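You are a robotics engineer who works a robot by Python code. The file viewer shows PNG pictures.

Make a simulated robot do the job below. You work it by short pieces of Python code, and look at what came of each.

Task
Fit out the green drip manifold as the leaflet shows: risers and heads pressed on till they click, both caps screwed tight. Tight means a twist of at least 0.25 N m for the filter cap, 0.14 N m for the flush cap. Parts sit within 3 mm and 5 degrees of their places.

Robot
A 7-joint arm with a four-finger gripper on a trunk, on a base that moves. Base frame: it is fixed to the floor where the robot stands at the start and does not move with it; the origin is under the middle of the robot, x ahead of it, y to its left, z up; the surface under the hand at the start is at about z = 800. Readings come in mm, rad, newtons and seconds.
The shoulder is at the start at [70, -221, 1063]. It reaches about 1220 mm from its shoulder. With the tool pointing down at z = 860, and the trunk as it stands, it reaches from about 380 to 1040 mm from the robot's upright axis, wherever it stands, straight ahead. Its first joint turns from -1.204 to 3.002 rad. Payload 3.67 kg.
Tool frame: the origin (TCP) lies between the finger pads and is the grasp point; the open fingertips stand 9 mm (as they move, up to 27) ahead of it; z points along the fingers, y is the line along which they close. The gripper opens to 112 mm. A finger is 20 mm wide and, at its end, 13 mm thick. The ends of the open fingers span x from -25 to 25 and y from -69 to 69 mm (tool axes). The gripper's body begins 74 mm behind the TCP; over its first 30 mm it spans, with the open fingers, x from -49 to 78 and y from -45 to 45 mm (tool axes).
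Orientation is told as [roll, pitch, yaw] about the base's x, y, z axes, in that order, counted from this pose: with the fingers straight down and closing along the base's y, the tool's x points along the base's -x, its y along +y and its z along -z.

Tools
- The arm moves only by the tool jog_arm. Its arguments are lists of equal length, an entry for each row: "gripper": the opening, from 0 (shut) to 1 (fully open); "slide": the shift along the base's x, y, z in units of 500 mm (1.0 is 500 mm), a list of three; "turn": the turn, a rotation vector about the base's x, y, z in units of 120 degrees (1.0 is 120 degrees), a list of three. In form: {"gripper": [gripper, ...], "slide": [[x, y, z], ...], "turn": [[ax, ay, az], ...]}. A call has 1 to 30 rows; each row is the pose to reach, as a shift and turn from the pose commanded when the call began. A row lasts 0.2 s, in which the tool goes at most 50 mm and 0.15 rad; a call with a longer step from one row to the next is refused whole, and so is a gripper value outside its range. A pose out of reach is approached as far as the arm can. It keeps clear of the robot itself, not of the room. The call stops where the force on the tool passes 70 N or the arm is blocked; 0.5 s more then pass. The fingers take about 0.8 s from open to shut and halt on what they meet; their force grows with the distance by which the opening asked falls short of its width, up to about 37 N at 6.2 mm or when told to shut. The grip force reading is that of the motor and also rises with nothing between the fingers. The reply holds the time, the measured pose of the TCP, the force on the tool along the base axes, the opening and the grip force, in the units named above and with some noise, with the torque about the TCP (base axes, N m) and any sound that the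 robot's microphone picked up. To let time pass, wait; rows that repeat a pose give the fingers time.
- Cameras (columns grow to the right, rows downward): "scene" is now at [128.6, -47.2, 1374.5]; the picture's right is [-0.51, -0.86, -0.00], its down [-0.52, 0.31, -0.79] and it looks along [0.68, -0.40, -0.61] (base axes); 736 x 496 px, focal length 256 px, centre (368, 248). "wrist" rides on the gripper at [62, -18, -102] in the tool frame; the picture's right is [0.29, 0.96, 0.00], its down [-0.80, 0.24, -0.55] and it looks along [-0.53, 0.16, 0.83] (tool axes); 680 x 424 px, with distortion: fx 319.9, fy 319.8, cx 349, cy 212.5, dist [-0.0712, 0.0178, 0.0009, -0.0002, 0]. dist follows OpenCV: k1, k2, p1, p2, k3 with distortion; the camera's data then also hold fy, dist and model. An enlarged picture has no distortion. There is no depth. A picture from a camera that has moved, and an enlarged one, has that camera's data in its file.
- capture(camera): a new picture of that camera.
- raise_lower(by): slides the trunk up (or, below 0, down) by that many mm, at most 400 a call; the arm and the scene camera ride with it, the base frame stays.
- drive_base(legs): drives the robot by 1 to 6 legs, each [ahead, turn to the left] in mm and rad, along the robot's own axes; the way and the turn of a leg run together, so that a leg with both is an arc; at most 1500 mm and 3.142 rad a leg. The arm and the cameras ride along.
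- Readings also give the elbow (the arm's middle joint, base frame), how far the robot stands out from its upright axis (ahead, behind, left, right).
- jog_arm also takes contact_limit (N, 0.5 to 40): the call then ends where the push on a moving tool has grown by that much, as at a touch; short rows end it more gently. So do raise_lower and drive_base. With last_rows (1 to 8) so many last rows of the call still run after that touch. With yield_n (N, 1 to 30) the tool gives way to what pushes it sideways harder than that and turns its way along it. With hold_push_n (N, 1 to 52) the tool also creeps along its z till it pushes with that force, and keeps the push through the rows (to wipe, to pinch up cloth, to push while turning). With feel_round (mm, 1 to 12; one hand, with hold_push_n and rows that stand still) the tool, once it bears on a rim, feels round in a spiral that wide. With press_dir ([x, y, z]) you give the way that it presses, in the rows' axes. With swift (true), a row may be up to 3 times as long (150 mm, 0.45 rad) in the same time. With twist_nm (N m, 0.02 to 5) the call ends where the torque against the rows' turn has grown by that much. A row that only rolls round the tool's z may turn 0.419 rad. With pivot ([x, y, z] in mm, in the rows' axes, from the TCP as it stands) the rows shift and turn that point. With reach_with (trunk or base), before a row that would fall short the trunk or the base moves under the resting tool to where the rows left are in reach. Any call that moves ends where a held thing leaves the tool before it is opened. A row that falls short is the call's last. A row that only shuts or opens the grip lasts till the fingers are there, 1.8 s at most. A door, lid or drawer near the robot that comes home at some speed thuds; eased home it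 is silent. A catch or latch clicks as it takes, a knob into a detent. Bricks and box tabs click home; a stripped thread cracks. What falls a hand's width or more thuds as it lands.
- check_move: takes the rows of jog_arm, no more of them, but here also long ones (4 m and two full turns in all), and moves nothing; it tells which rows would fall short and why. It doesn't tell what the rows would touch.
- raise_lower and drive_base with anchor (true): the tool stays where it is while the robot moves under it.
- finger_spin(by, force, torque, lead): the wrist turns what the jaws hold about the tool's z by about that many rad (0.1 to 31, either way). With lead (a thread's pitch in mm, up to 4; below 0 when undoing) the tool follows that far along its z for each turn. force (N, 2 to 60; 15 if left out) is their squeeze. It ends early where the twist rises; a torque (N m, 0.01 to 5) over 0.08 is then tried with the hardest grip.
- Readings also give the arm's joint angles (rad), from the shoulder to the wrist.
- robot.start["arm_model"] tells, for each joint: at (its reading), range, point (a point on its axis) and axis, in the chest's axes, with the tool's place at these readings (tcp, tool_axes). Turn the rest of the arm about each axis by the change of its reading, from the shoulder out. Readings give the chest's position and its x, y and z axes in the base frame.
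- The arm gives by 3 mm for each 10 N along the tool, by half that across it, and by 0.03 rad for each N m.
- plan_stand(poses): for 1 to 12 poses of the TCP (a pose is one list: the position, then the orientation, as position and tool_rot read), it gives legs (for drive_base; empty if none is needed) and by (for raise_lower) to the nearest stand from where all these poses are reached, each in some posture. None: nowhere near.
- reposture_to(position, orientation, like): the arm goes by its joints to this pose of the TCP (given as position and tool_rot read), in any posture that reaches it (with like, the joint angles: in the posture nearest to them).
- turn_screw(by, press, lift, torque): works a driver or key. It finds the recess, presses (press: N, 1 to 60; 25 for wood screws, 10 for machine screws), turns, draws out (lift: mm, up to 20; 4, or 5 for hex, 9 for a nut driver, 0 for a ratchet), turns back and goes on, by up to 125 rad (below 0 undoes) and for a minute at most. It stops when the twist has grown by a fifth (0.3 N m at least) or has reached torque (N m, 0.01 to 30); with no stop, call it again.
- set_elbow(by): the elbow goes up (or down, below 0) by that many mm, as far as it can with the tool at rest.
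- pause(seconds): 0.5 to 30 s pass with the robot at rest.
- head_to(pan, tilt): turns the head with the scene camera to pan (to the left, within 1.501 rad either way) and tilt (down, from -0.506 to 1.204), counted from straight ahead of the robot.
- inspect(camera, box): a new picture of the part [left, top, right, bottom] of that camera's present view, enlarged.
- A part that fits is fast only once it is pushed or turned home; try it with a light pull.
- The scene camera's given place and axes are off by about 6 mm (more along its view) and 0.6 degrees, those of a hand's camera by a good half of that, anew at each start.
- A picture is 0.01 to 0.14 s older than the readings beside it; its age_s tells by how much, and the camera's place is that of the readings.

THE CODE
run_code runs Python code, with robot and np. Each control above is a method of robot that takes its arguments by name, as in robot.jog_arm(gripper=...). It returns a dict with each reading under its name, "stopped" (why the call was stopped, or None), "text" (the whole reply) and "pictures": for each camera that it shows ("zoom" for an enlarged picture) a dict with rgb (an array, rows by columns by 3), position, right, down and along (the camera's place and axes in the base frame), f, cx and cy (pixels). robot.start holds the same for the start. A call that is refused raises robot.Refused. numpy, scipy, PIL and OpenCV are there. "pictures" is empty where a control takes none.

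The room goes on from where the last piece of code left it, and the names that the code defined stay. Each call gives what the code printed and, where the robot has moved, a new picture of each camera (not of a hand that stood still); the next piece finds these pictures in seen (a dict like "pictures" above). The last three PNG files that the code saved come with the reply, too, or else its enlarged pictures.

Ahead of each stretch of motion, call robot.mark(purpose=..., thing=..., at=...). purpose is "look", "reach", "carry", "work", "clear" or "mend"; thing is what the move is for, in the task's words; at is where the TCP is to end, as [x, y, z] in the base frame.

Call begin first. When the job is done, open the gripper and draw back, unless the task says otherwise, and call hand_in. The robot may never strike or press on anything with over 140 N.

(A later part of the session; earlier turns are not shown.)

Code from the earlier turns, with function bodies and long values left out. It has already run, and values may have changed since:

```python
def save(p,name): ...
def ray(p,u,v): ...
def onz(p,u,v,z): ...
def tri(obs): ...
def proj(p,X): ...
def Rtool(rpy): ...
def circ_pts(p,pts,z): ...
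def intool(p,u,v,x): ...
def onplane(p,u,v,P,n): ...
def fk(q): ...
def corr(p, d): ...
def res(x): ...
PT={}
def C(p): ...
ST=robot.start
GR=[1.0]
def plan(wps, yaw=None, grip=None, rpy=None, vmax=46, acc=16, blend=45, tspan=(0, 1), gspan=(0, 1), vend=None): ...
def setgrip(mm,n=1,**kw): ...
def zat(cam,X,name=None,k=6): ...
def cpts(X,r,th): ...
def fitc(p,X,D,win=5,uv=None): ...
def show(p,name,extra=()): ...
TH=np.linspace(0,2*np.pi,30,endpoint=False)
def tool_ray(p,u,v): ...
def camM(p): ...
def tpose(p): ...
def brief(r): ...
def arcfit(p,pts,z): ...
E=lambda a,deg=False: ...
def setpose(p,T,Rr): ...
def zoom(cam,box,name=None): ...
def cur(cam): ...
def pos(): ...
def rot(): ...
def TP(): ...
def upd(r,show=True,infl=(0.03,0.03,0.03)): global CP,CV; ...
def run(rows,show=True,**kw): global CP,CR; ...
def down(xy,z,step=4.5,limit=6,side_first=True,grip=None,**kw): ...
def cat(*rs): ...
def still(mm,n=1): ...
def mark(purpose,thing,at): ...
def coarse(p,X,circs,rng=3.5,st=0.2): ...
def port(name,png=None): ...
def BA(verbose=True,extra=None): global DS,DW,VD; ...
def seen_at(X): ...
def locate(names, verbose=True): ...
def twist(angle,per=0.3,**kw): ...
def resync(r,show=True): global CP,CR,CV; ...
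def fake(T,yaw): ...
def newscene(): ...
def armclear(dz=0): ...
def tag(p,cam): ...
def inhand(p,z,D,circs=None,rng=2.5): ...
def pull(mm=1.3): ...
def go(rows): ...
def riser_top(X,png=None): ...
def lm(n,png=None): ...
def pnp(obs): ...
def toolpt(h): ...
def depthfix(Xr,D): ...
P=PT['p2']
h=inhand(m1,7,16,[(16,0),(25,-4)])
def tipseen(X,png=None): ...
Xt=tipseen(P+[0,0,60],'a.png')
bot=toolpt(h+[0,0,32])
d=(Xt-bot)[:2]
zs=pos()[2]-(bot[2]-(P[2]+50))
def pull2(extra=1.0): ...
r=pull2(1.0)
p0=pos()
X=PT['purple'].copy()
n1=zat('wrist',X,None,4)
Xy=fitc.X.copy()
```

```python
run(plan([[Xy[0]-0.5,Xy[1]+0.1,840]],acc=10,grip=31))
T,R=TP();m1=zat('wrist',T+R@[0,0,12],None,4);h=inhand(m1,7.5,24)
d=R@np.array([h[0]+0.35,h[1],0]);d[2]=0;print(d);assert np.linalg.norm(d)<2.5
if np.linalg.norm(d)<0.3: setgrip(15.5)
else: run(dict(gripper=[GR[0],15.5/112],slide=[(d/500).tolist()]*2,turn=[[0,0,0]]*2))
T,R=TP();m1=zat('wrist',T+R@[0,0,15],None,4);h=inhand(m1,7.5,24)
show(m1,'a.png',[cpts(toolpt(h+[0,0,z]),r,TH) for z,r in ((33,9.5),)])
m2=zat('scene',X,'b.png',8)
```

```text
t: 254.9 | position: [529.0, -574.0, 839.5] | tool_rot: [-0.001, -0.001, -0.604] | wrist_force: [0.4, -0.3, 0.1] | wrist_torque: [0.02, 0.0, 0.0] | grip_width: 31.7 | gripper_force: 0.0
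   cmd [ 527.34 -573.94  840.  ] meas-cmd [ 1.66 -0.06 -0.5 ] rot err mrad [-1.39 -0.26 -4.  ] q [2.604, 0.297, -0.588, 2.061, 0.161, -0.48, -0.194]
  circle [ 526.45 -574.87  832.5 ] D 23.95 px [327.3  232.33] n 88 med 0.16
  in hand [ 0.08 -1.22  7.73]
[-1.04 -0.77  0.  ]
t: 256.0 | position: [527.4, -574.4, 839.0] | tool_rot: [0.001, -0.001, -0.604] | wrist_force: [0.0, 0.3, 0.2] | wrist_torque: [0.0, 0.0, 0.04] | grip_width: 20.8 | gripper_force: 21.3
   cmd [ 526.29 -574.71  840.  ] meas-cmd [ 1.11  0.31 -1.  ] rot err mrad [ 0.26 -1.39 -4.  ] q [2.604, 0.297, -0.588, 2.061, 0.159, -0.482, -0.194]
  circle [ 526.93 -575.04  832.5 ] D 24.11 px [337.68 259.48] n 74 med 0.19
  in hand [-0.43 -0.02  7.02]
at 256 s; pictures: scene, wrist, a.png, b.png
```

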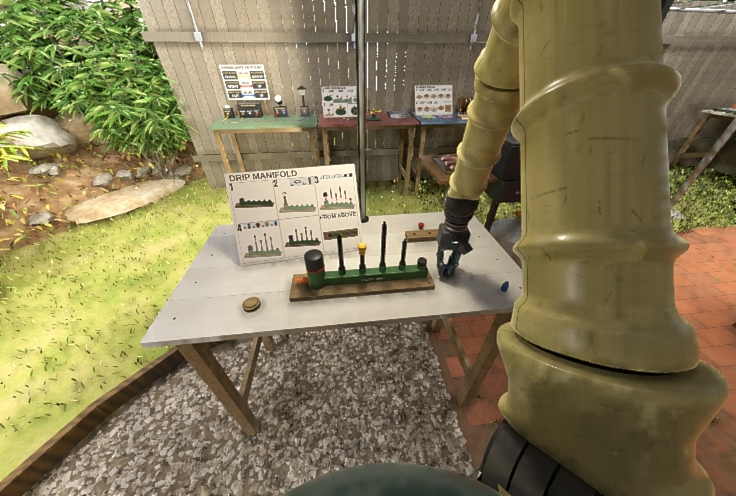

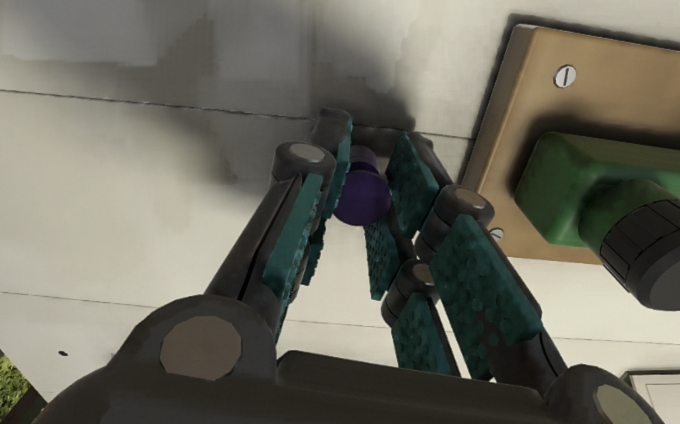

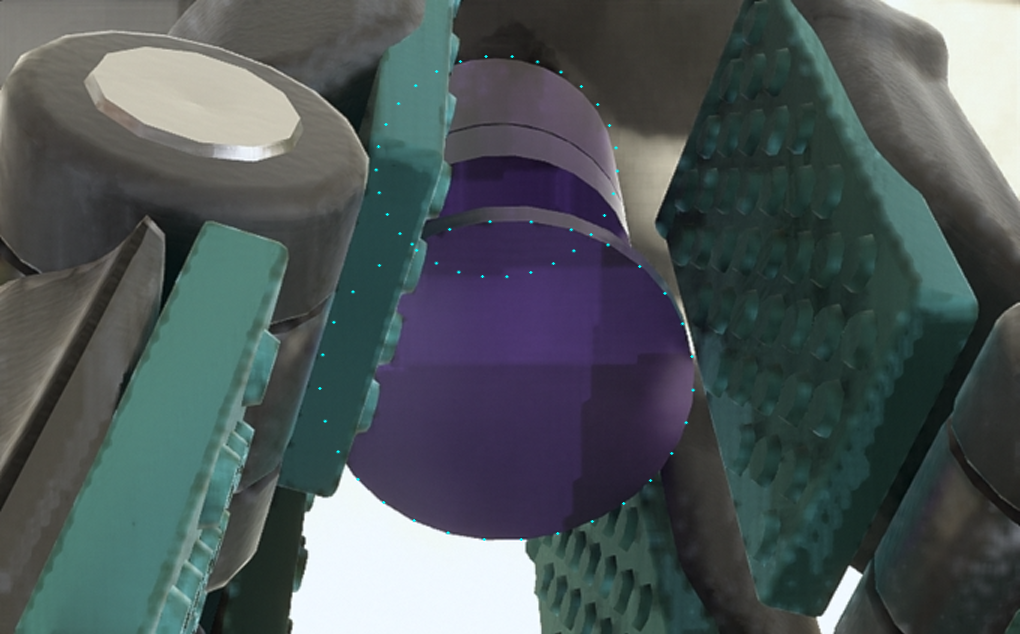

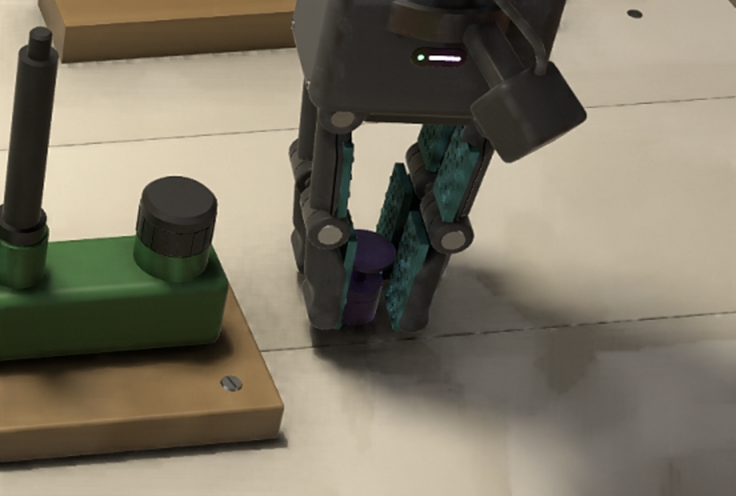

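```python
p0=pos();P=PT['p4']
mark('carry','purple head',[P[0],P[1],991])
go(plan([[p0[0],p0[1],1055],[P[0],P[1],1058],[P[0],P[1],1028]],yaw=-0.45,blend=[80,28],acc=12))
m2=zat('scene',P+[0,0,115],'b.png',6)
T,R=TP()
m1=zat('wrist',T+R@[0,0,15],None,4);h=inhand(m1,7,24)
pnp([lm('fcap'),lm('s1')])
Xt=tipseen(P+[0,0,90],'c.png');print(Xt-P)
show(m1,'a.png',[cpts(toolpt(h+[0,0,33]),9.5,TH)])
bot=toolpt(h+[0,0,33]);d=(Xt-bot)[:2];zs=pos()[2]-(bot[2]-(P[2]+80));print('bottom',bot,'d',d,'seat',zs)
```

```text
t: 258.9 | position: [575.1, -437.1, 1028.1] | tool_rot: [0.0, 0.0, -0.456] | wrist_force: [0.3, 0.5, -0.4] | wrist_torque: [0.01, 0.02, -0.01] | grip_width: 20.8 | gripper_force: 20.8
   cmd [ 574.72 -436.04 1028.  ] meas-cmd [ 0.38 -1.06  0.1 ] rot err mrad [-0. -0. -6.] q [2.834, -0.009, -0.464, 2.056, 0.195, -0.822, -0.133]
  circle [ 575.11 -436.25 1021.  ] D 23.99 px [337.64 255.66] n 75 med 0.14
  in hand [-0.47 -0.01  7.04]
  circle [ 549.35 -488.93  881.1 ] D 23.97 px [355.48 212.11] n 90 med 0.16
  circle [ 648.46 -270.1   981.  ] D 14.03 px [508.65 203.14] n 79 med 0.03
  pnp [-1.32  0.63  0.33 -0.08 -0.81  0.4 ] res [-0.09 -0.09 -0.1   0.15]
  circle [ 574.5  -435.85  960.97] D 6.00 px [339.08 212.08] n 90 med 0.01
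[-0.22  0.19 90.  ]
bottom [ 575.61 -437.9   988.04] d [-1.1   2.05] seat 990.9249678687977
at 259 s; pictures: scene, wrist, b.png, c.png, a.png
```

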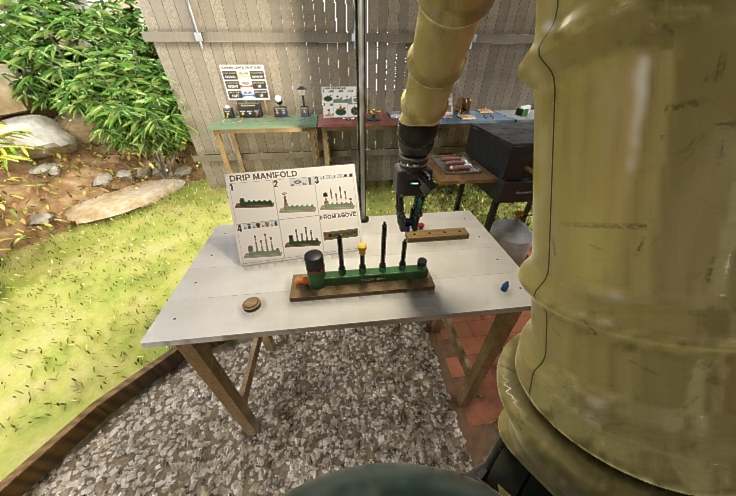

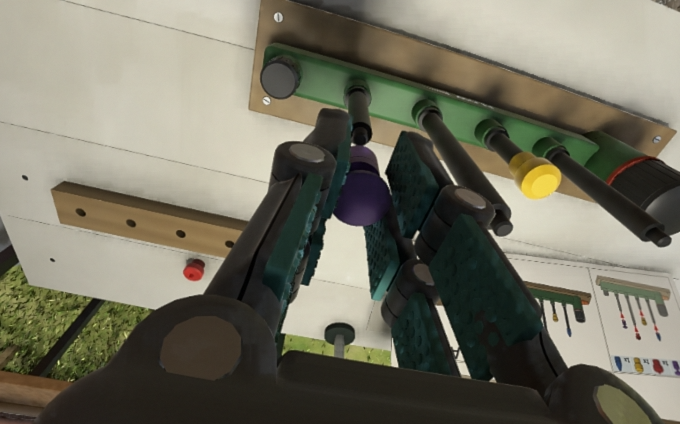

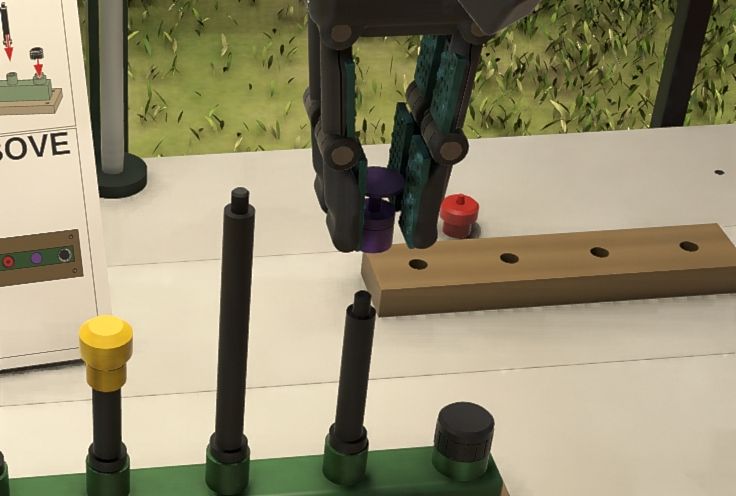

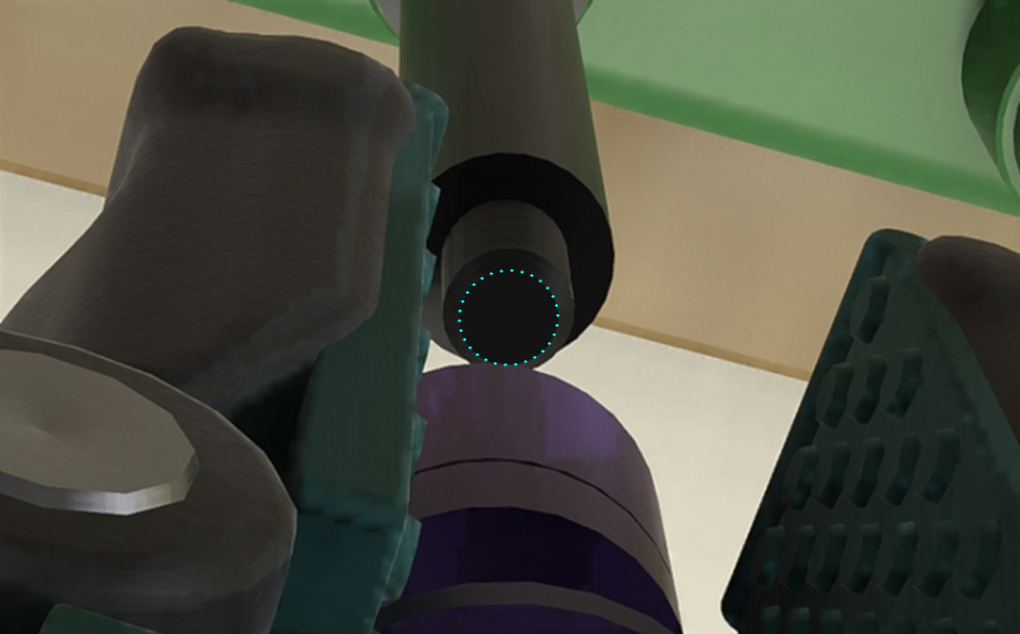

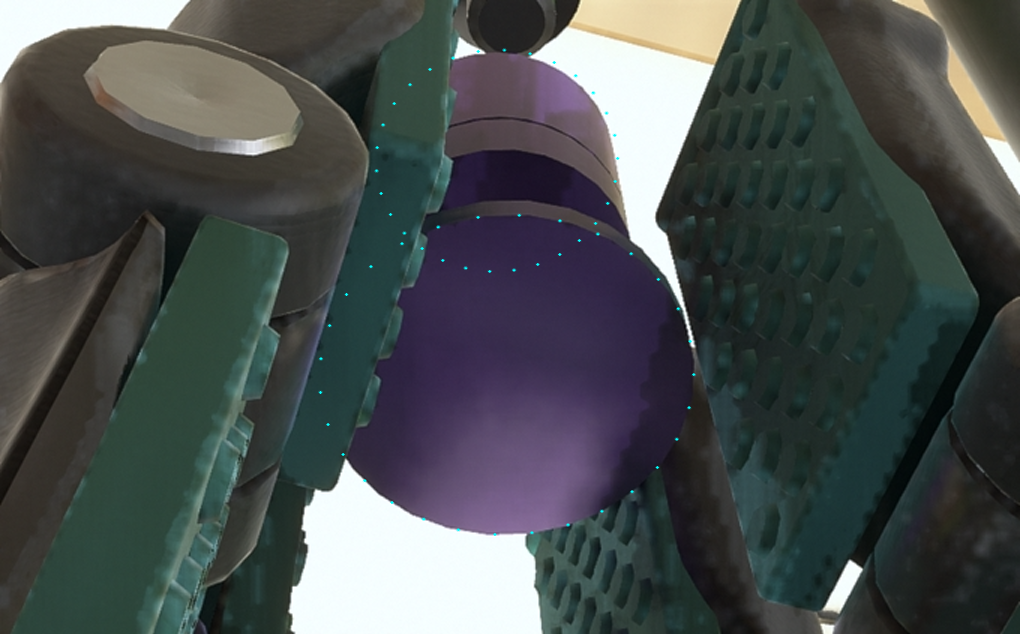

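```python
run(plan([np.r_[pos()[:2]+d*0.8,zs+13]],acc=9))
pnp([lm('fcap'),lm('s3')]);bot=toolpt(h+[0,0,33]);d=(P+[-0.15,0.15,0]-bot)[:2];zs=pos()[2]-(bot[2]-(P[2]+80));print('bottom',bot,'d',d,'seat',zs)
assert np.linalg.norm(d)<1.5
mark('work','purple head',[P[0],P[1],zs])
r=down(pos()[:2]+d,zs-3.5,step=2.5,limit=14,side_first=False)
m2=zat('scene',P+[0,0,95],'b.png',8)
m1=zat('wrist',P+[0,0,100],'a.png',4)
```

```text
t: 260.0 | position: [573.7, -433.4, 1004.1] | tool_rot: [0.0, 0.0, -0.456] | wrist_force: [-0.3, -0.7, 0.1] | wrist_torque: [0.02, 0.03, -0.01] | grip_width: 20.8 | gripper_force: 21.2
   cmd [ 573.84 -434.4  1003.92] meas-cmd [-0.14  1.    0.18] rot err mrad [-0. -0. -6.] q [2.81, 0.002, -0.454, 2.08, 0.204, -0.77, -0.133]
  circle [ 549.91 -490.61  881.1 ] D 23.94 px [346.07 217.17] n 90 med 0.20
  circle [ 599.38 -381.13 1010.96] D 14.04 px [336.51 206.52] n 70 med 0.25
  pnp [-0.23  0.13 -0.03  0.37  0.04  0.64] res [ 0.14 -0.25 -0.1   0.15]
bottom [ 574.22 -434.8   963.93] d [ 0.35 -1.09] seat 990.9609288311342
t: 261.6 | position: [574.1, -434.6, 990.6] | tool_rot: [0.0, 0.0, -0.456] | wrist_force: [-1.3, -0.6, 9.5] | wrist_torque: [0.06, 0.02, -0.05] | grip_width: 20.8 | gripper_force: 21.5 | heard: snap
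   cmd [ 574.19 -435.48  987.46] meas-cmd [-0.09  0.88  3.14] rot err mrad [-0. -0. -6.] q [2.791, 0.012, -0.45, 2.086, 0.204, -0.744, -0.134]
at 262 s; pictures: scene, wrist, b.png, a.png
```

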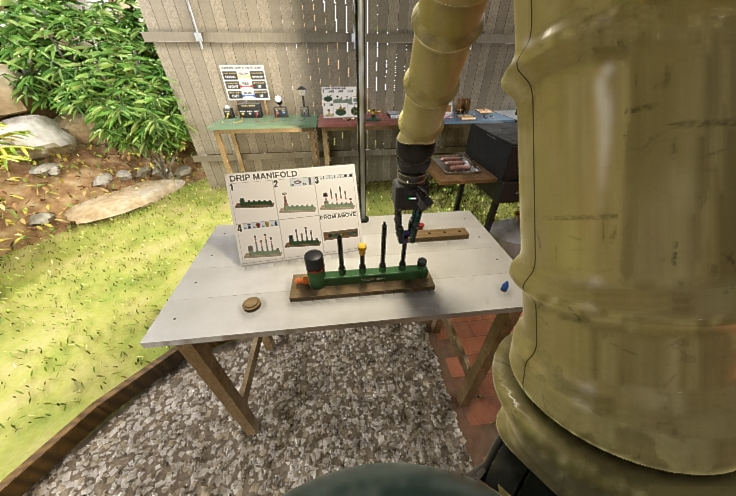

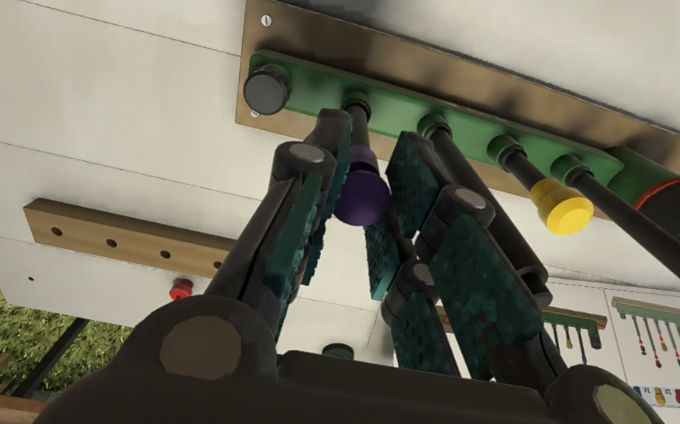

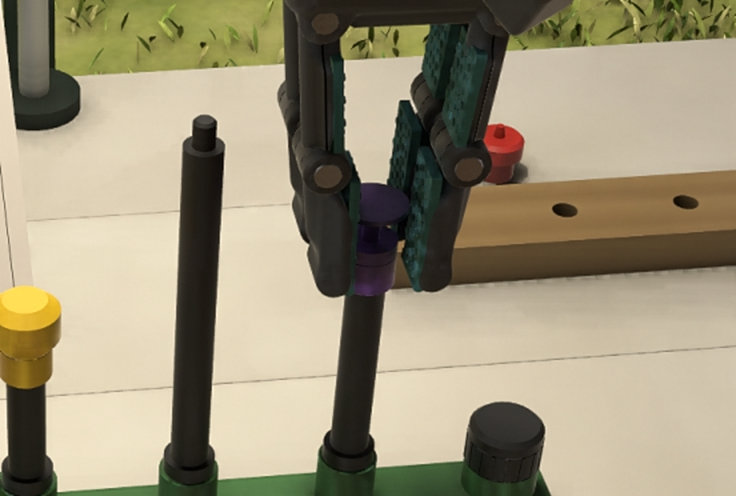

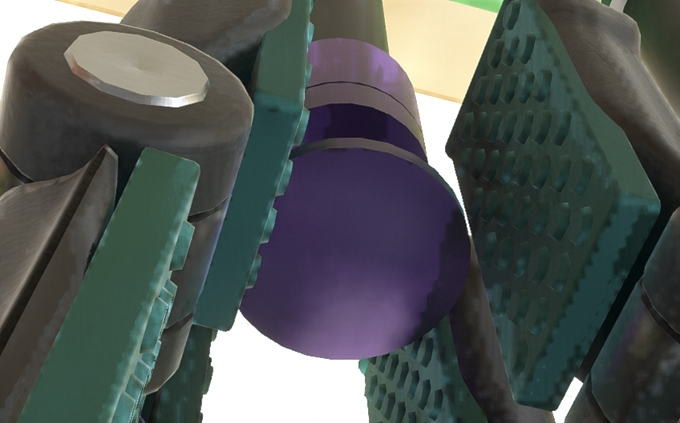

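```python
r=pull2(1.4);print(r['mean force']);assert r['mean force'][2]<-2
mark('clear','purple head',pos());setgrip(32)
p0=pos();X=PT['blue'].copy()
mark('reach','blue head',[X[0],X[1],832])
go(plan([[p0[0],p0[1],1065],[X[0],X[1],1000],[X[0],X[1],878]],yaw=-0.8,blend=[35,90],tspan=(0.2,0.8)))
n1=zat('wrist',X-[0,0,15],'a.png',5)
```

```text
t: 262.5 | position: [574.0, -434.8, 990.6] | tool_rot: [0.0, 0.0, -0.456] | wrist_force: [0.9, 0.5, -1.5] | mean force: [0.41, -0.33, -0.49] | wrist_torque: [0.07, 0.01, 0.0] | grip_width: 20.8 | gripper_force: 21.0
   cmd [ 574.19 -435.48  992.  ] meas-cmd [-0.19  0.68 -1.4 ] rot err mrad [-0. -0. -6.] q [2.794, 0.012, -0.45, 2.086, 0.204, -0.745, -0.134]
[0.41, -0.33, -0.49]
Traceback (most recent call last):
  File "code81", line 2, in <module>
    r=pull2(1.4);print(r['mean force']);assert r['mean force'][2]<-2
                                               ^^^^^^^^^^^^^^^^^^^^^
AssertionError
at 263 s; pictures: scene, wrist
```

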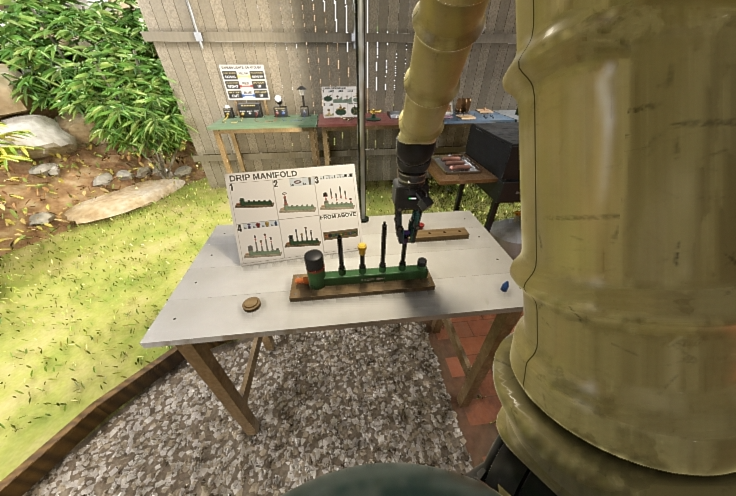

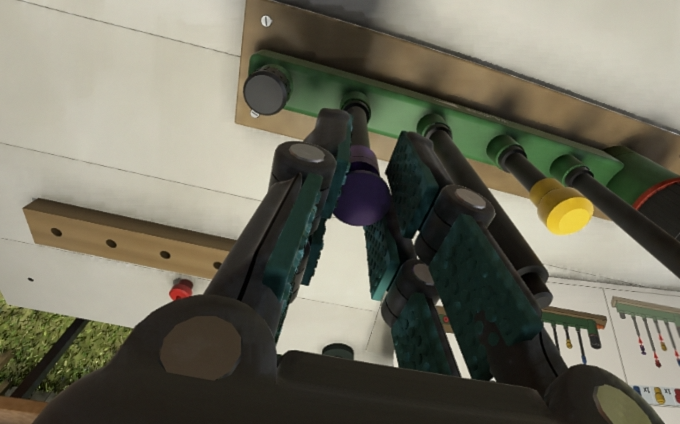

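```python
r=pull(1.4);assert r['mean force'][2]<-2 and r['position'][2]<991.2
mark('clear','purple head',pos());setgrip(32)
p0=pos();X=PT['blue'].copy()
mark('reach','blue head',[X[0],X[1],832])
go(plan([[p0[0],p0[1],1065],[X[0],X[1],1000],[X[0],X[1],878]],yaw=-0.8,blend=[35,90],tspan=(0.2,0.8)))
n1=zat('wrist',X-[0,0,15],'a.png',5)
```

```text
t: 263.2 | position: [574.1, -434.8, 990.7] | tool_rot: [0.002, 0.002, -0.456] | wrist_force: [-0.2, 2.1, -4.6] | mean force: [-0.82, 1.56, -4.46] | wrist_torque: [0.04, 0.03, 0.01] | grip_width: 20.8 | gripper_force: 21.3
   cmd [ 574.19 -435.48  993.4 ] meas-cmd [-0.09  0.68 -2.7 ] rot err mrad [ 2.67  0.92 -6.  ] q [2.793, 0.014, -0.45, 2.086, 0.204, -0.747, -0.134]
t: 264.6 | position: [573.9, -435.9, 990.4] | tool_rot: [0.002, 0.002, -0.456] | wrist_force: [0.1, 1.8, 0.1] | mean force: [-0.22, 0.72, 0.06] | wrist_torque: [0.0, 0.0, 0.0] | grip_width: 31.5 | gripper_force: 0.0
   cmd [ 574.19 -435.48  993.4 ] meas-cmd [-0.29 -0.42 -3.  ] rot err mrad [ 2.67  0.92 -6.  ] q [2.793, 0.014, -0.45, 2.084, 0.204, -0.745, -0.134]
t: 267.7 | position: [383.4, -680.2, 877.2] | tool_rot: [0.004, 0.002, -0.804] | wrist_force: [-0.3, -0.2, 0.7] | wrist_torque: [-0.03, -0.01, 0.0] | grip_width: 31.5 | gripper_force: 0.1
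   cmd [ 382.07 -679.83  878.  ] meas-cmd [ 1.33 -0.37 -0.8 ] rot err mrad [ 4.22 -1.48 -4.  ] q [2.693, 0.321, -0.953, 2.112, 0.374, -0.548, -0.506]
at 268 s; pictures: scene, wrist, a.png
```

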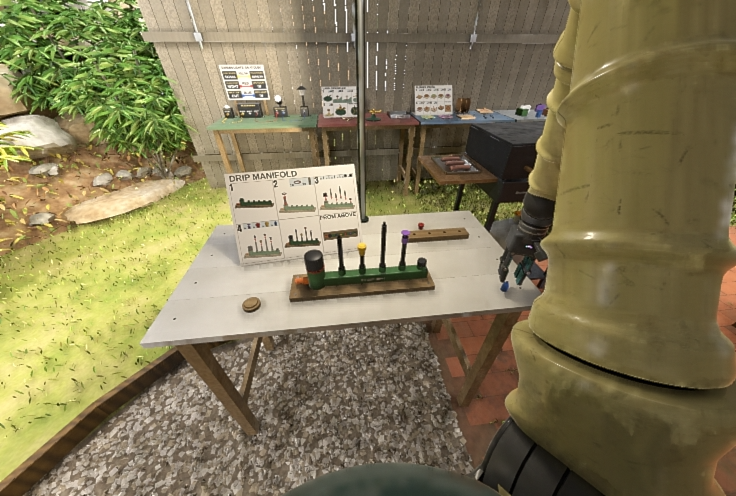

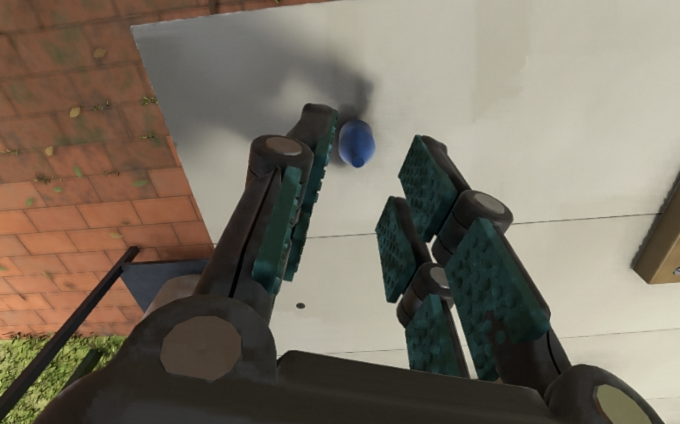

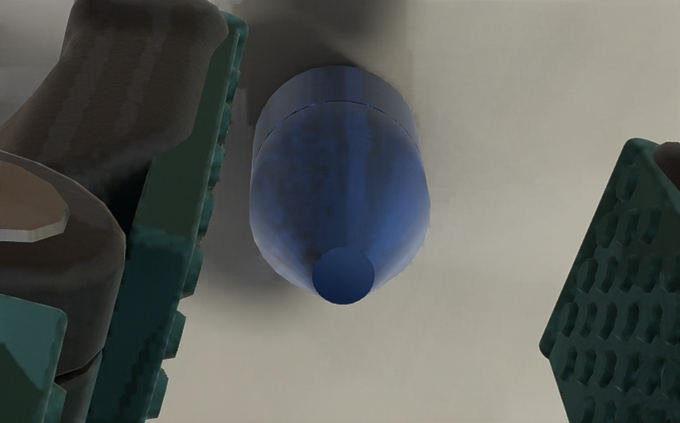

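```python
fitc(n1,X,6,3,(343.5,276));Xy=fitc.X.copy()
for z in (798,799,800): arcfit(n1,[(258,120),(275,92),(305,72),(335,66),(365,71),(395,90),(412,118)],z)
c=C(n1)['position'];Xy=c+(Xy-c)*(1+0.5*(6.01/fitc.D-1));print(Xy)
run(plan([[Xy[0]-0.25,Xy[1]+0.25,832.5]],acc=10,grip=27))
T,R=TP();m1=zat('wrist',T+R@[0,0,8],None,4);h=inhand(m1,-5,6)
d=R@np.array([h[0]+0.35,h[1],0]);d[2]=0;print(d);assert np.linalg.norm(d)<2.5
if np.linalg.norm(d)<0.6: setgrip(10)
else: run(dict(gripper=[GR[0],10/112],slide=[(d/500).tolist()]*2,turn=[[0,0,0]]*2))
T,R=TP();m1=zat('wrist',T+R@[0,0,10],None,4);h=inhand(m1,-5,6)
show(m1,'a.png',[cpts(toolpt(h+[0,0,z]),r,TH) for z,r in ((38,9.5),)])
```

```text
circle [ 381.98 -679.86  836.88] D 5.97 px [343.35 276.11] n 90 med 0.01
  arc [ 383.14 -680.63  798.  ] D 19.06 [335.12 146.99]
  arc [ 382.81 -680.47  799.  ] D 18.95 [335.12 146.99]
  arc [ 382.48 -680.31  800.  ] D 18.85 [335.12 146.99]
[ 382.16 -679.95  836.46]
t: 268.9 | position: [382.4, -680.3, 833.5] | tool_rot: [0.003, 0.003, -0.802] | wrist_force: [-0.3, 0.2, -0.1] | wrist_torque: [0.0, 0.0, 0.01] | grip_width: 26.6 | gripper_force: 0.0
   cmd [ 381.91 -679.7   832.5 ] meas-cmd [ 0.49 -0.6   1.  ] rot err mrad [ 4.24 -0.07 -2.  ] q [2.655, 0.391, -0.913, 2.115, 0.382, -0.463, -0.513]
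  circle [ 380.81 -679.9   837.5 ] D 5.87 px [334.75 278.66] n 88 med 0.03
  in hand [-0.69 -0.45 -2.95]
[-0.09 -0.56  0.  ]
t: 269.8 | position: [382.2, -679.9, 834.0] | tool_rot: [-0.005, 0.003, -0.811] | wrist_force: [-0.4, -0.9, 0.8] | mean force: [-0.23, 0.24, 0.37] | wrist_torque: [0.02, 0.0, 0.01] | grip_width: 16.0 | gripper_force: 25.0
   cmd [ 381.91 -679.7   832.5 ] meas-cmd [ 0.29 -0.2   1.5 ] rot err mrad [ -1.3    5.68 -10.99] q [2.649, 0.386, -0.913, 2.119, 0.386, -0.461, -0.504]
  circle [ 380.37 -678.6   837.5 ] D 5.87 px [345.03 280.79] n 86 med 0.01
  in hand [ 0.55  0.12 -2.89]
at 270 s; pictures: scene, wrist, a.png
```

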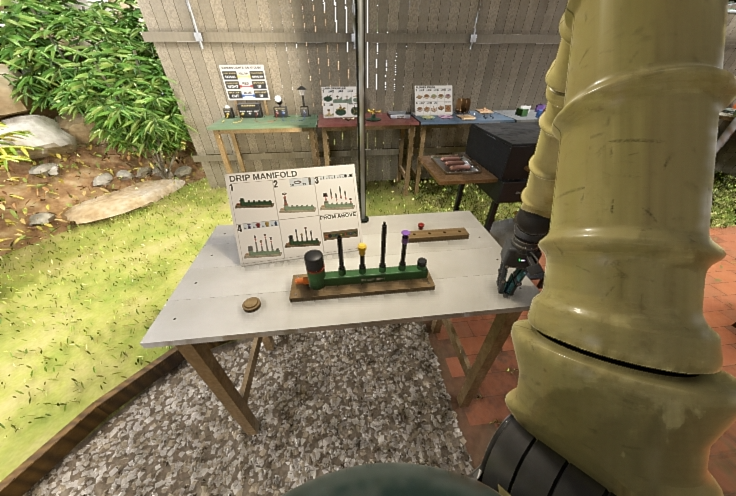

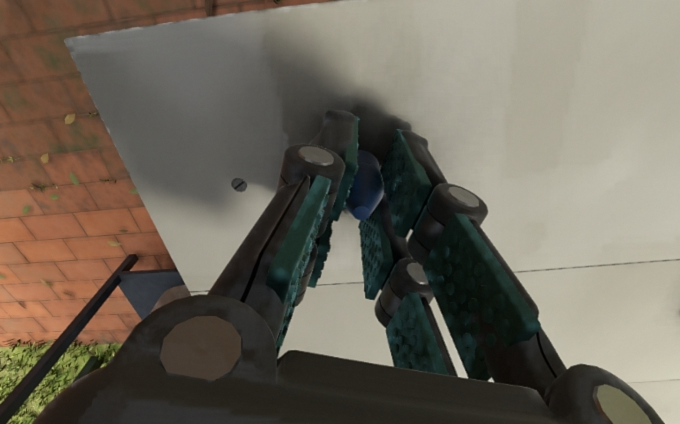

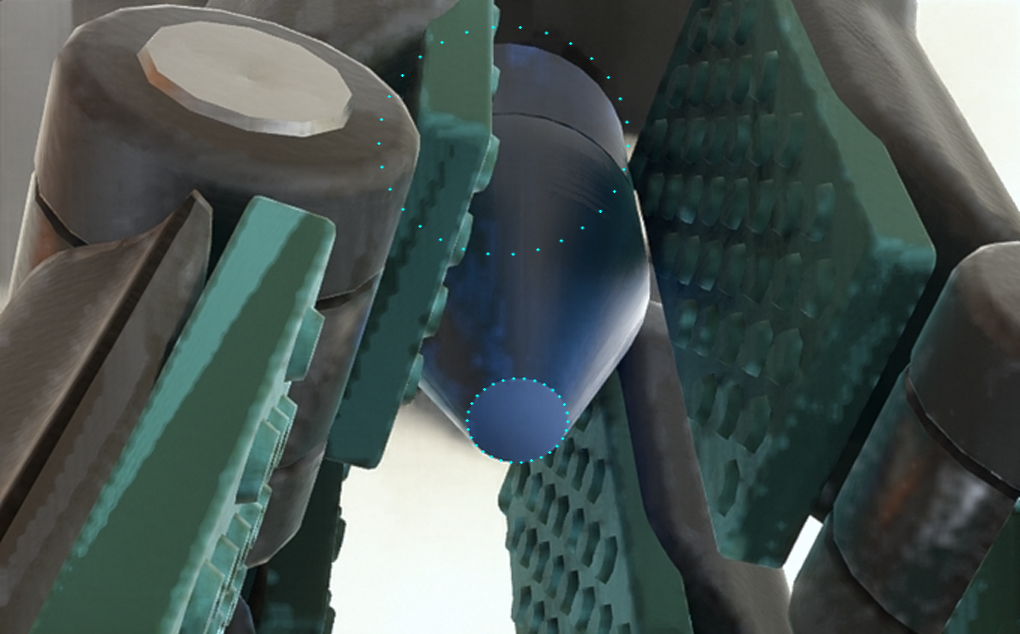

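```python
p0=pos();P=PT['p1']
mark('carry','blue head',[P[0],P[1],1016])
go(plan([[p0[0],p0[1],1020],[520,-450,1098],[P[0],P[1],1100],[P[0],P[1],1052]],yaw=-0.42,blend=[110,80,30],acc=13,tspan=(0.1,0.8),grip=0))
m2=zat('scene',P+[0,0,145],'b.png',7)
T,R=TP()
m1=zat('wrist',T+R@[0,0,18],None,4);h=inhand(m1,-3,6)
pnp([lm('s3'),lm('boss')])
Xt=tipseen(P+[0,0,120],'c.png');print(Xt-P)
show(m1,'a.png',[cpts(toolpt(h+[0,0,38]),9.5,TH)])
```

```text
t: 274.1 | position: [649.5, -271.0, 1053.5] | tool_rot: [0.0, 0.002, -0.431] | wrist_force: [0.4, -0.1, -0.2] | wrist_torque: [0.02, 0.01, 0.01] | grip_width: 16.0 | gripper_force: 25.0
   cmd [ 649.16 -271.95 1052.  ] meas-cmd [0.34 0.95 1.5 ] rot err mrad [  0.83   1.82 -11.  ] q [2.805, -0.216, -0.262, 1.96, 0.36, -0.932, 0.016]
  circle [ 648.64 -271.68 1055.  ] D 5.98 px [348.27 321.08] n 86 med 0.07
  in hand [ 0.38  0.1  -2.67]
  circle [ 599.57 -380.72 1010.96] D 13.93 px [352.85 213.58] n 82 med 0.03
  circle [710.21 -16.05 815.31] D 33.74 px [326.1  209.26] n 88 med 0.07
  pnp [ 0.13  0.6  -1.22 -0.7   0.21  1.31] res [-0.07 -0.11  0.2   0.41]
  circle [ 649.38 -271.7   991.  ] D 6.00 px [341.22 214.35] n 68 med 0.03
[  0.23   0.24 120.  ]
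at 274 s; pictures: scene, wrist, b.png, c.png, a.png
```

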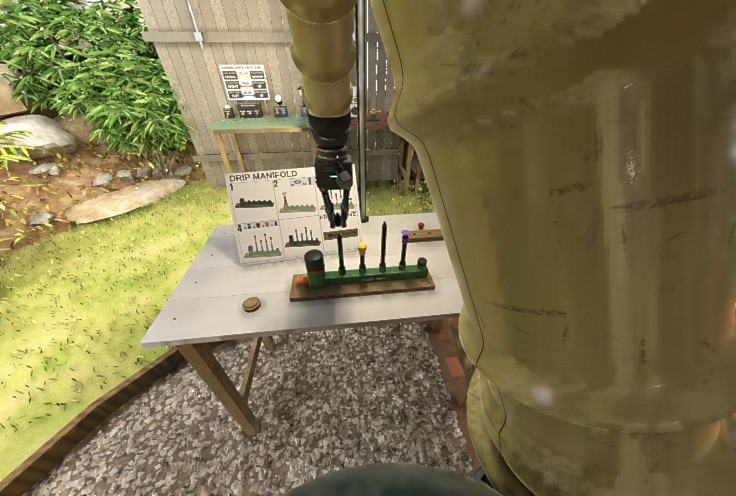

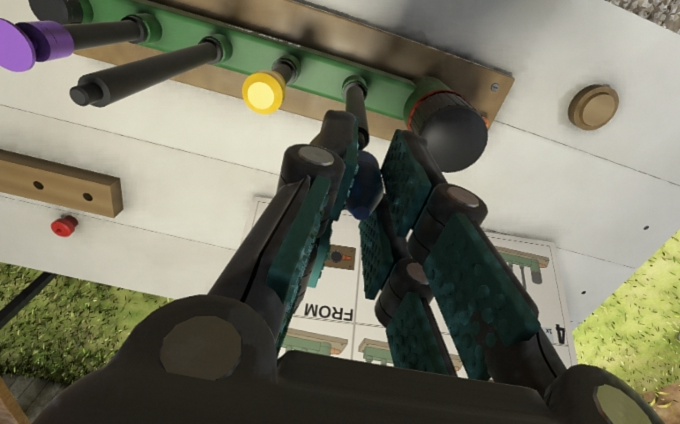

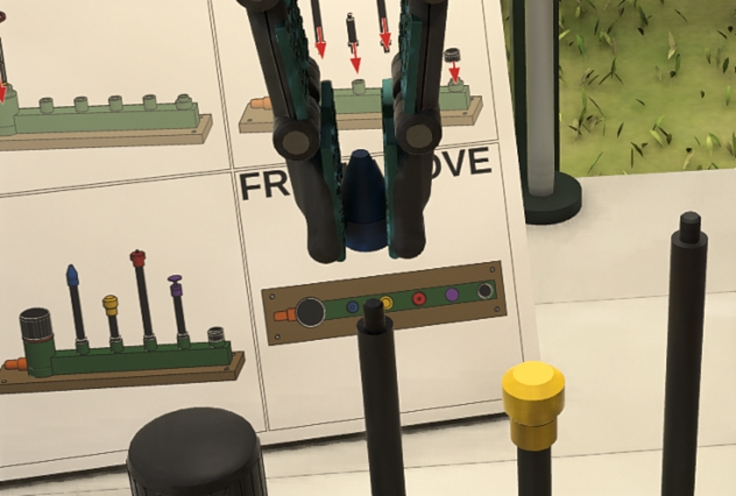

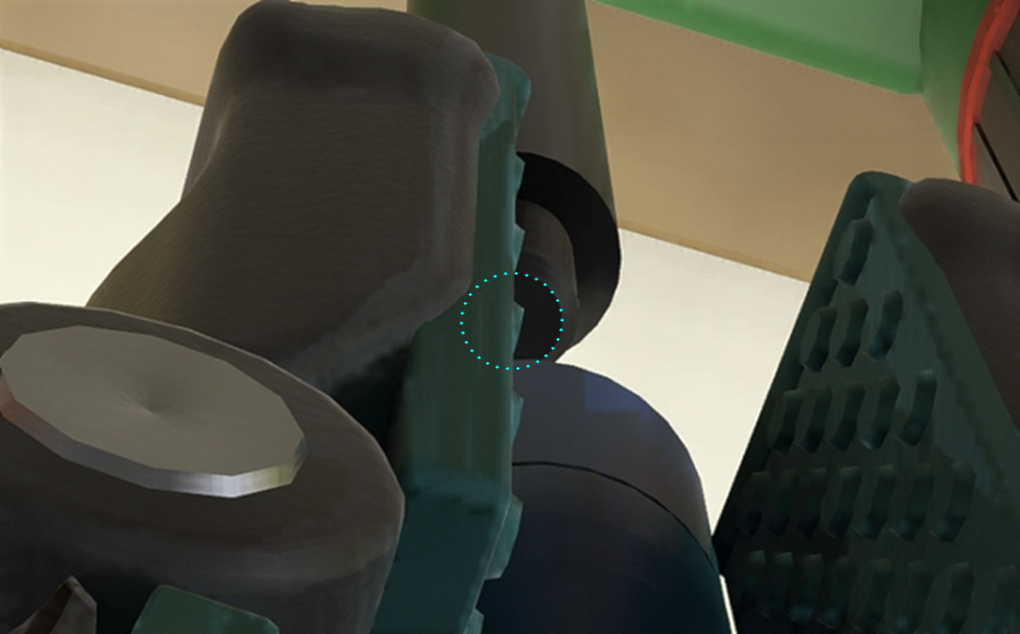

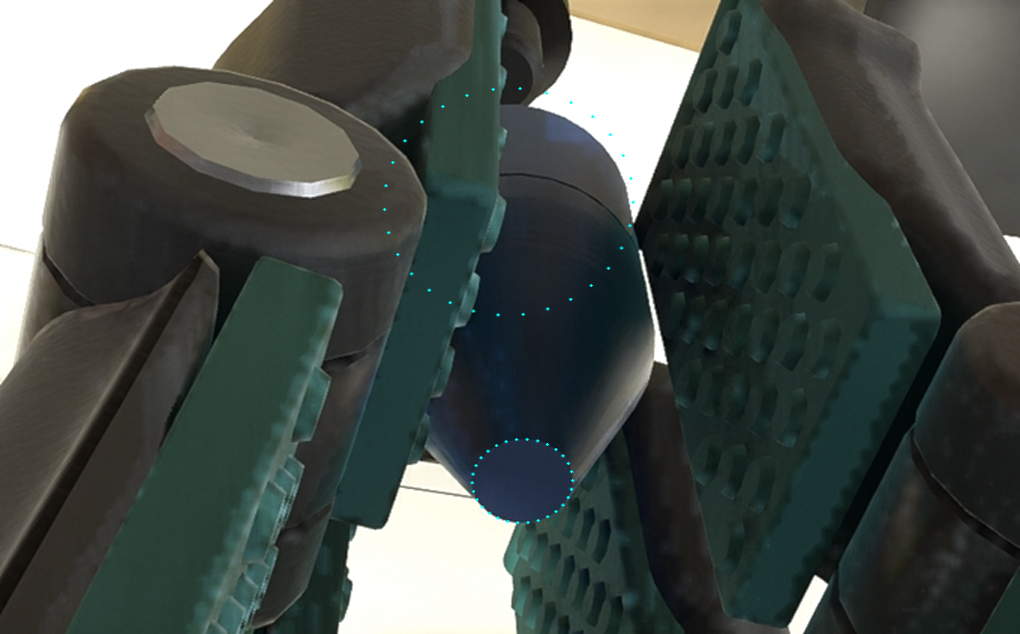

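```python
hb=np.array([0.0,0.1,h[2]+36]);tg=P+[0.2,0.2,110]
bot=toolpt(hb);d=(tg-bot)[:2];zs=pos()[2]-(bot[2]-tg[2]);print('bottom',bot,'d',d,'seat',zs)
run(plan([np.r_[pos()[:2]+d*0.7,zs+13]],acc=9))
pnp([lm('s3'),lm('boss')]);bot=toolpt(hb);d=(tg-bot)[:2];zs=pos()[2]-(bot[2]-tg[2]);print('bottom',bot,'d',d,'seat',zs)
assert np.linalg.norm(d)<1.5
mark('work','blue head',[P[0],P[1],zs])
r=down(pos()[:2]+d,zs-3.5,step=2.5,limit=14,side_first=False)
m2=zat('scene',P+[0,0,125],'b.png',8)
m1=zat('wrist',P+[0,0,130],'a.png',4)
```

```text
bottom [ 649.2  -271.59 1020.11] d [ 0.15 -0.15] seat 1012.8913635005184
t: 275.3 | position: [649.0, -271.4, 1026.0] | tool_rot: [-0.001, 0.002, -0.431] | wrist_force: [-0.1, 0.2, 0.1] | wrist_torque: [-0.02, 0.01, -0.02] | grip_width: 16.0 | gripper_force: 24.2
   cmd [ 649.26 -272.05 1025.89] meas-cmd [-0.26  0.65  0.11] rot err mrad [ -0.09   2.23 -11.  ] q [2.775, -0.208, -0.253, 1.981, 0.368, -0.88, 0.012]
  circle [ 599.56 -381.79 1010.96] D 14.05 px [266.15 213.23] n 84 med 0.05
  circle [710.34 -15.79 815.31] D 33.80 px [329.19 206.39] n 90 med 0.08
  pnp [ 0.56  0.18 -0.42 -0.72  0.16  1.42] res [ 0.   -0.13  0.11  0.39]
bottom [ 649.45 -271.32  993.11] d [-0.1  -0.43] seat 1013.7854582250833
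t: 277.0 | position: [647.7, -271.7, 1013.7] | tool_rot: [0.0, 0.001, -0.431] | wrist_force: [0.0, 0.1, 12.0] | wrist_torque: [0.05, 0.03, -0.01] | grip_width: 16.0 | gripper_force: 24.9 | heard: snap
   cmd [ 649.16 -272.48 1010.29] meas-cmd [-1.46  0.78  3.41] rot err mrad [  0.41   0.91 -11.  ] q [2.761, -0.201, -0.248, 1.99, 0.372, -0.855, 0.009]
at 277 s; pictures: scene, wrist, b.png, a.png
```

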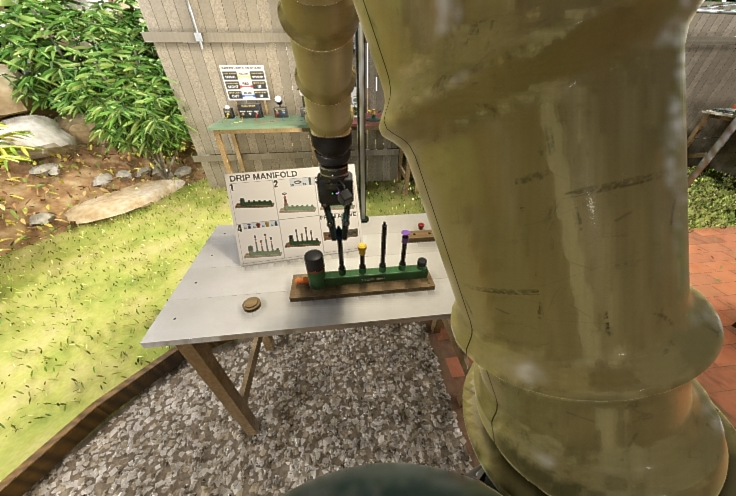

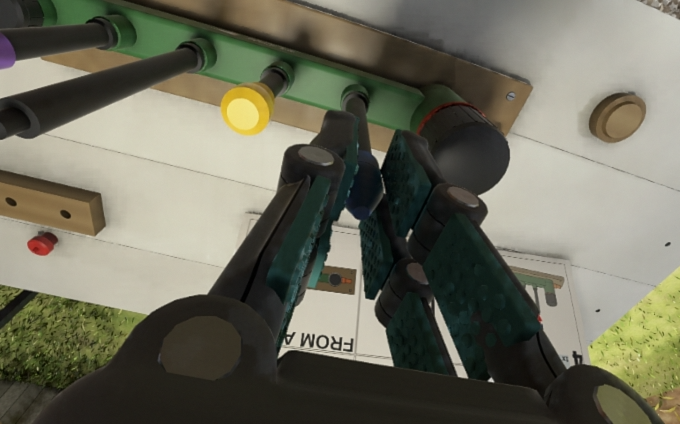

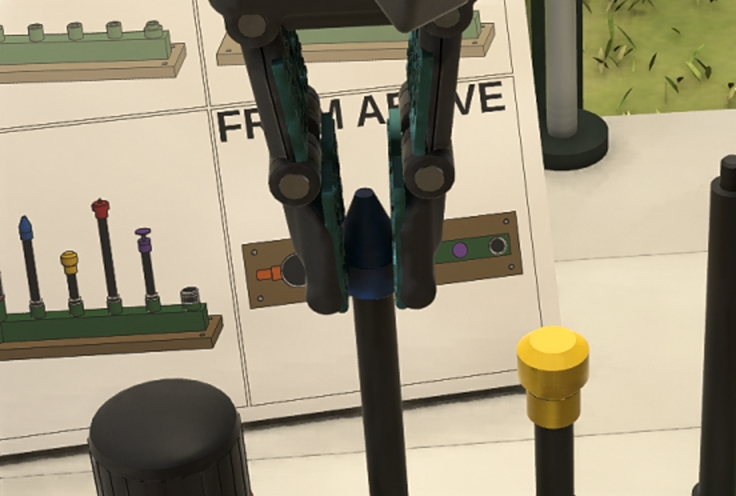

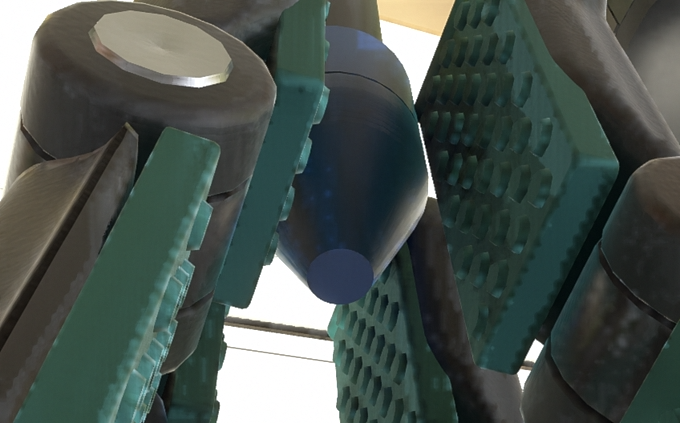

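```python
def pull3():
    dz=0.36*(max(0,ST['wrist_force'][2])+4.5)
    return run(dict(gripper=[GR[0]]*4,slide=[[0,0,f*dz/500] for f in (0.6,1,1,1)],turn=[[0,0,0]]*4))
z0=ST['position'][2];r=pull3();assert r['mean force'][2]<-2 and r['position'][2]<z0+0.6
mark('clear','blue head',pos());setgrip(37)
p0=pos();X=PT['red'].copy()
mark('reach','red head',[X[0],X[1],834])
go(plan([[p0[0],p0[1],1095],[X[0],X[1],1050],[X[0],X[1],872]],yaw=-0.45,blend=[35,110]))
n1=zat('wrist',X-[0,0,10],None,5);fitc(n1,coarse(n1,X-[0,0,8],[(26,0),(22,2),(4,8)],4),26,3);Xy=fitc.X.copy()
show(n1,'a.png',[cpts(Xy-[0,0,z],r,TH) for z,r in ((-8,2),(-2,11),(21,9.5))])
```

```text
t: 277.9 | position: [647.8, -271.7, 1013.7] | tool_rot: [0.0, 0.004, -0.431] | wrist_force: [-0.8, 0.8, -2.2] | mean force: [-0.25, 1.49, -1.83] | wrist_torque: [0.05, -0.02, 0.01] | grip_width: 16.0 | gripper_force: 24.6
   cmd [ 649.16 -272.48 1016.23] meas-cmd [-1.36  0.78 -2.53] rot err mrad [  1.65   3.64 -11.  ] q [2.763, -0.202, -0.248, 1.99, 0.37, -0.857, 0.01]
Traceback (most recent call last):
  File "code86", line 5, in <module>
    z0=ST['position'][2];r=pull3();assert r['mean force'][2]<-2 and r['position'][2]<z0+0.6
                                          ^^^^^^^^^^^^^^^^^^^^^^^^^^^^^^^^^^^^^^^^^^^^^^^^^
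AssertionError
at 278 s; pictures: scene, wrist
```

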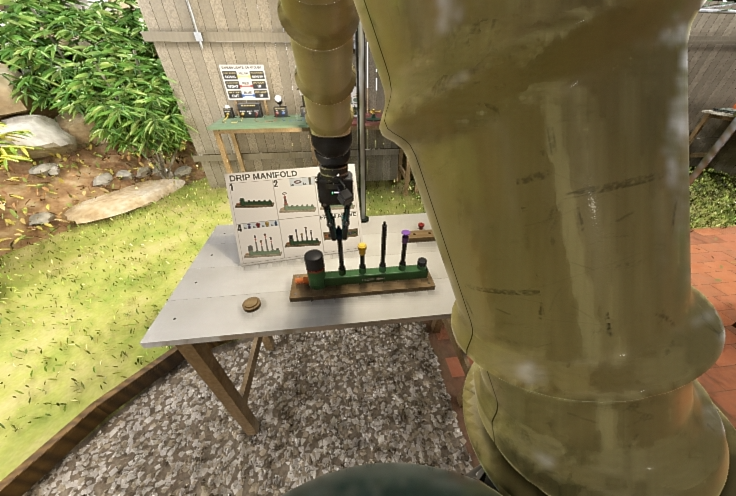

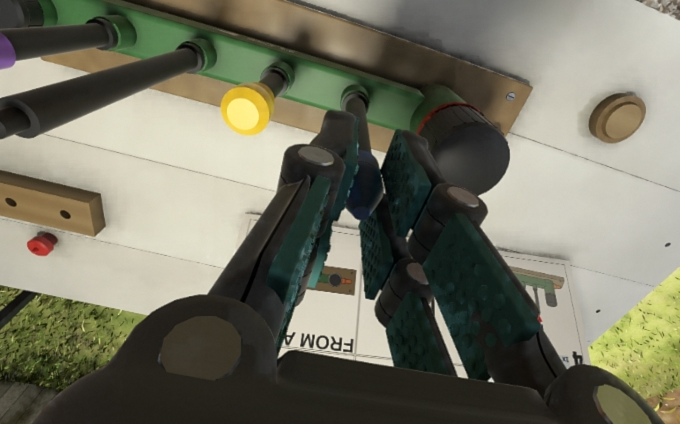

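```python
mark('clear','blue head',pos());setgrip(37)
p0=pos();X=PT['red'].copy()
mark('reach','red head',[X[0],X[1],834])
go(plan([[p0[0],p0[1],1095],[X[0],X[1],1050],[X[0],X[1],872]],yaw=-0.45,blend=[35,110]))
n1=zat('wrist',X-[0,0,10],None,5);fitc(n1,coarse(n1,X-[0,0,8],[(26,0),(22,2),(4,8)],4),26,3);Xy=fitc.X.copy()
show(n1,'a.png',[cpts(Xy-[0,0,z],r,TH) for z,r in ((-8,2),(-2,11),(21,9.5))])
```

```text
t: 278.7 | position: [649.1, -272.0, 1016.0] | tool_rot: [0.002, 0.004, -0.422] | wrist_force: [0.1, 0.1, 0.5] | mean force: [-0.04, 0.11, -0.58] | wrist_torque: [0.04, -0.01, -0.03] | grip_width: 37.0 | gripper_force: 0.0
   cmd [ 649.16 -272.48 1016.23] meas-cmd [-0.06  0.48 -0.23] rot err mrad [ 3.46  2.83 -2.  ] q [2.763, -0.199, -0.248, 1.988, 0.367, -0.859, 0.003]
t: 282.7 | position: [772.9, -687.0, 870.7] | tool_rot: [0.002, -0.004, -0.458] | wrist_force: [0.0, -0.2, 0.3] | wrist_torque: [-0.04, 0.0, 0.0] | grip_width: 37.0 | gripper_force: 0.1
   cmd [ 773.9  -687.11  872.  ] meas-cmd [-1.    0.11 -1.3 ] rot err mrad [ 0.04 -4.47 -8.  ] q [2.271, 0.374, -0.476, 1.288, 0.18, -0.939, -0.241]
  circle [ 775.8  -687.87  820.08] D 26.13 px [333.34 238.71] n 89 med 0.24
at 283 s; pictures: scene, wrist, a.png
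```

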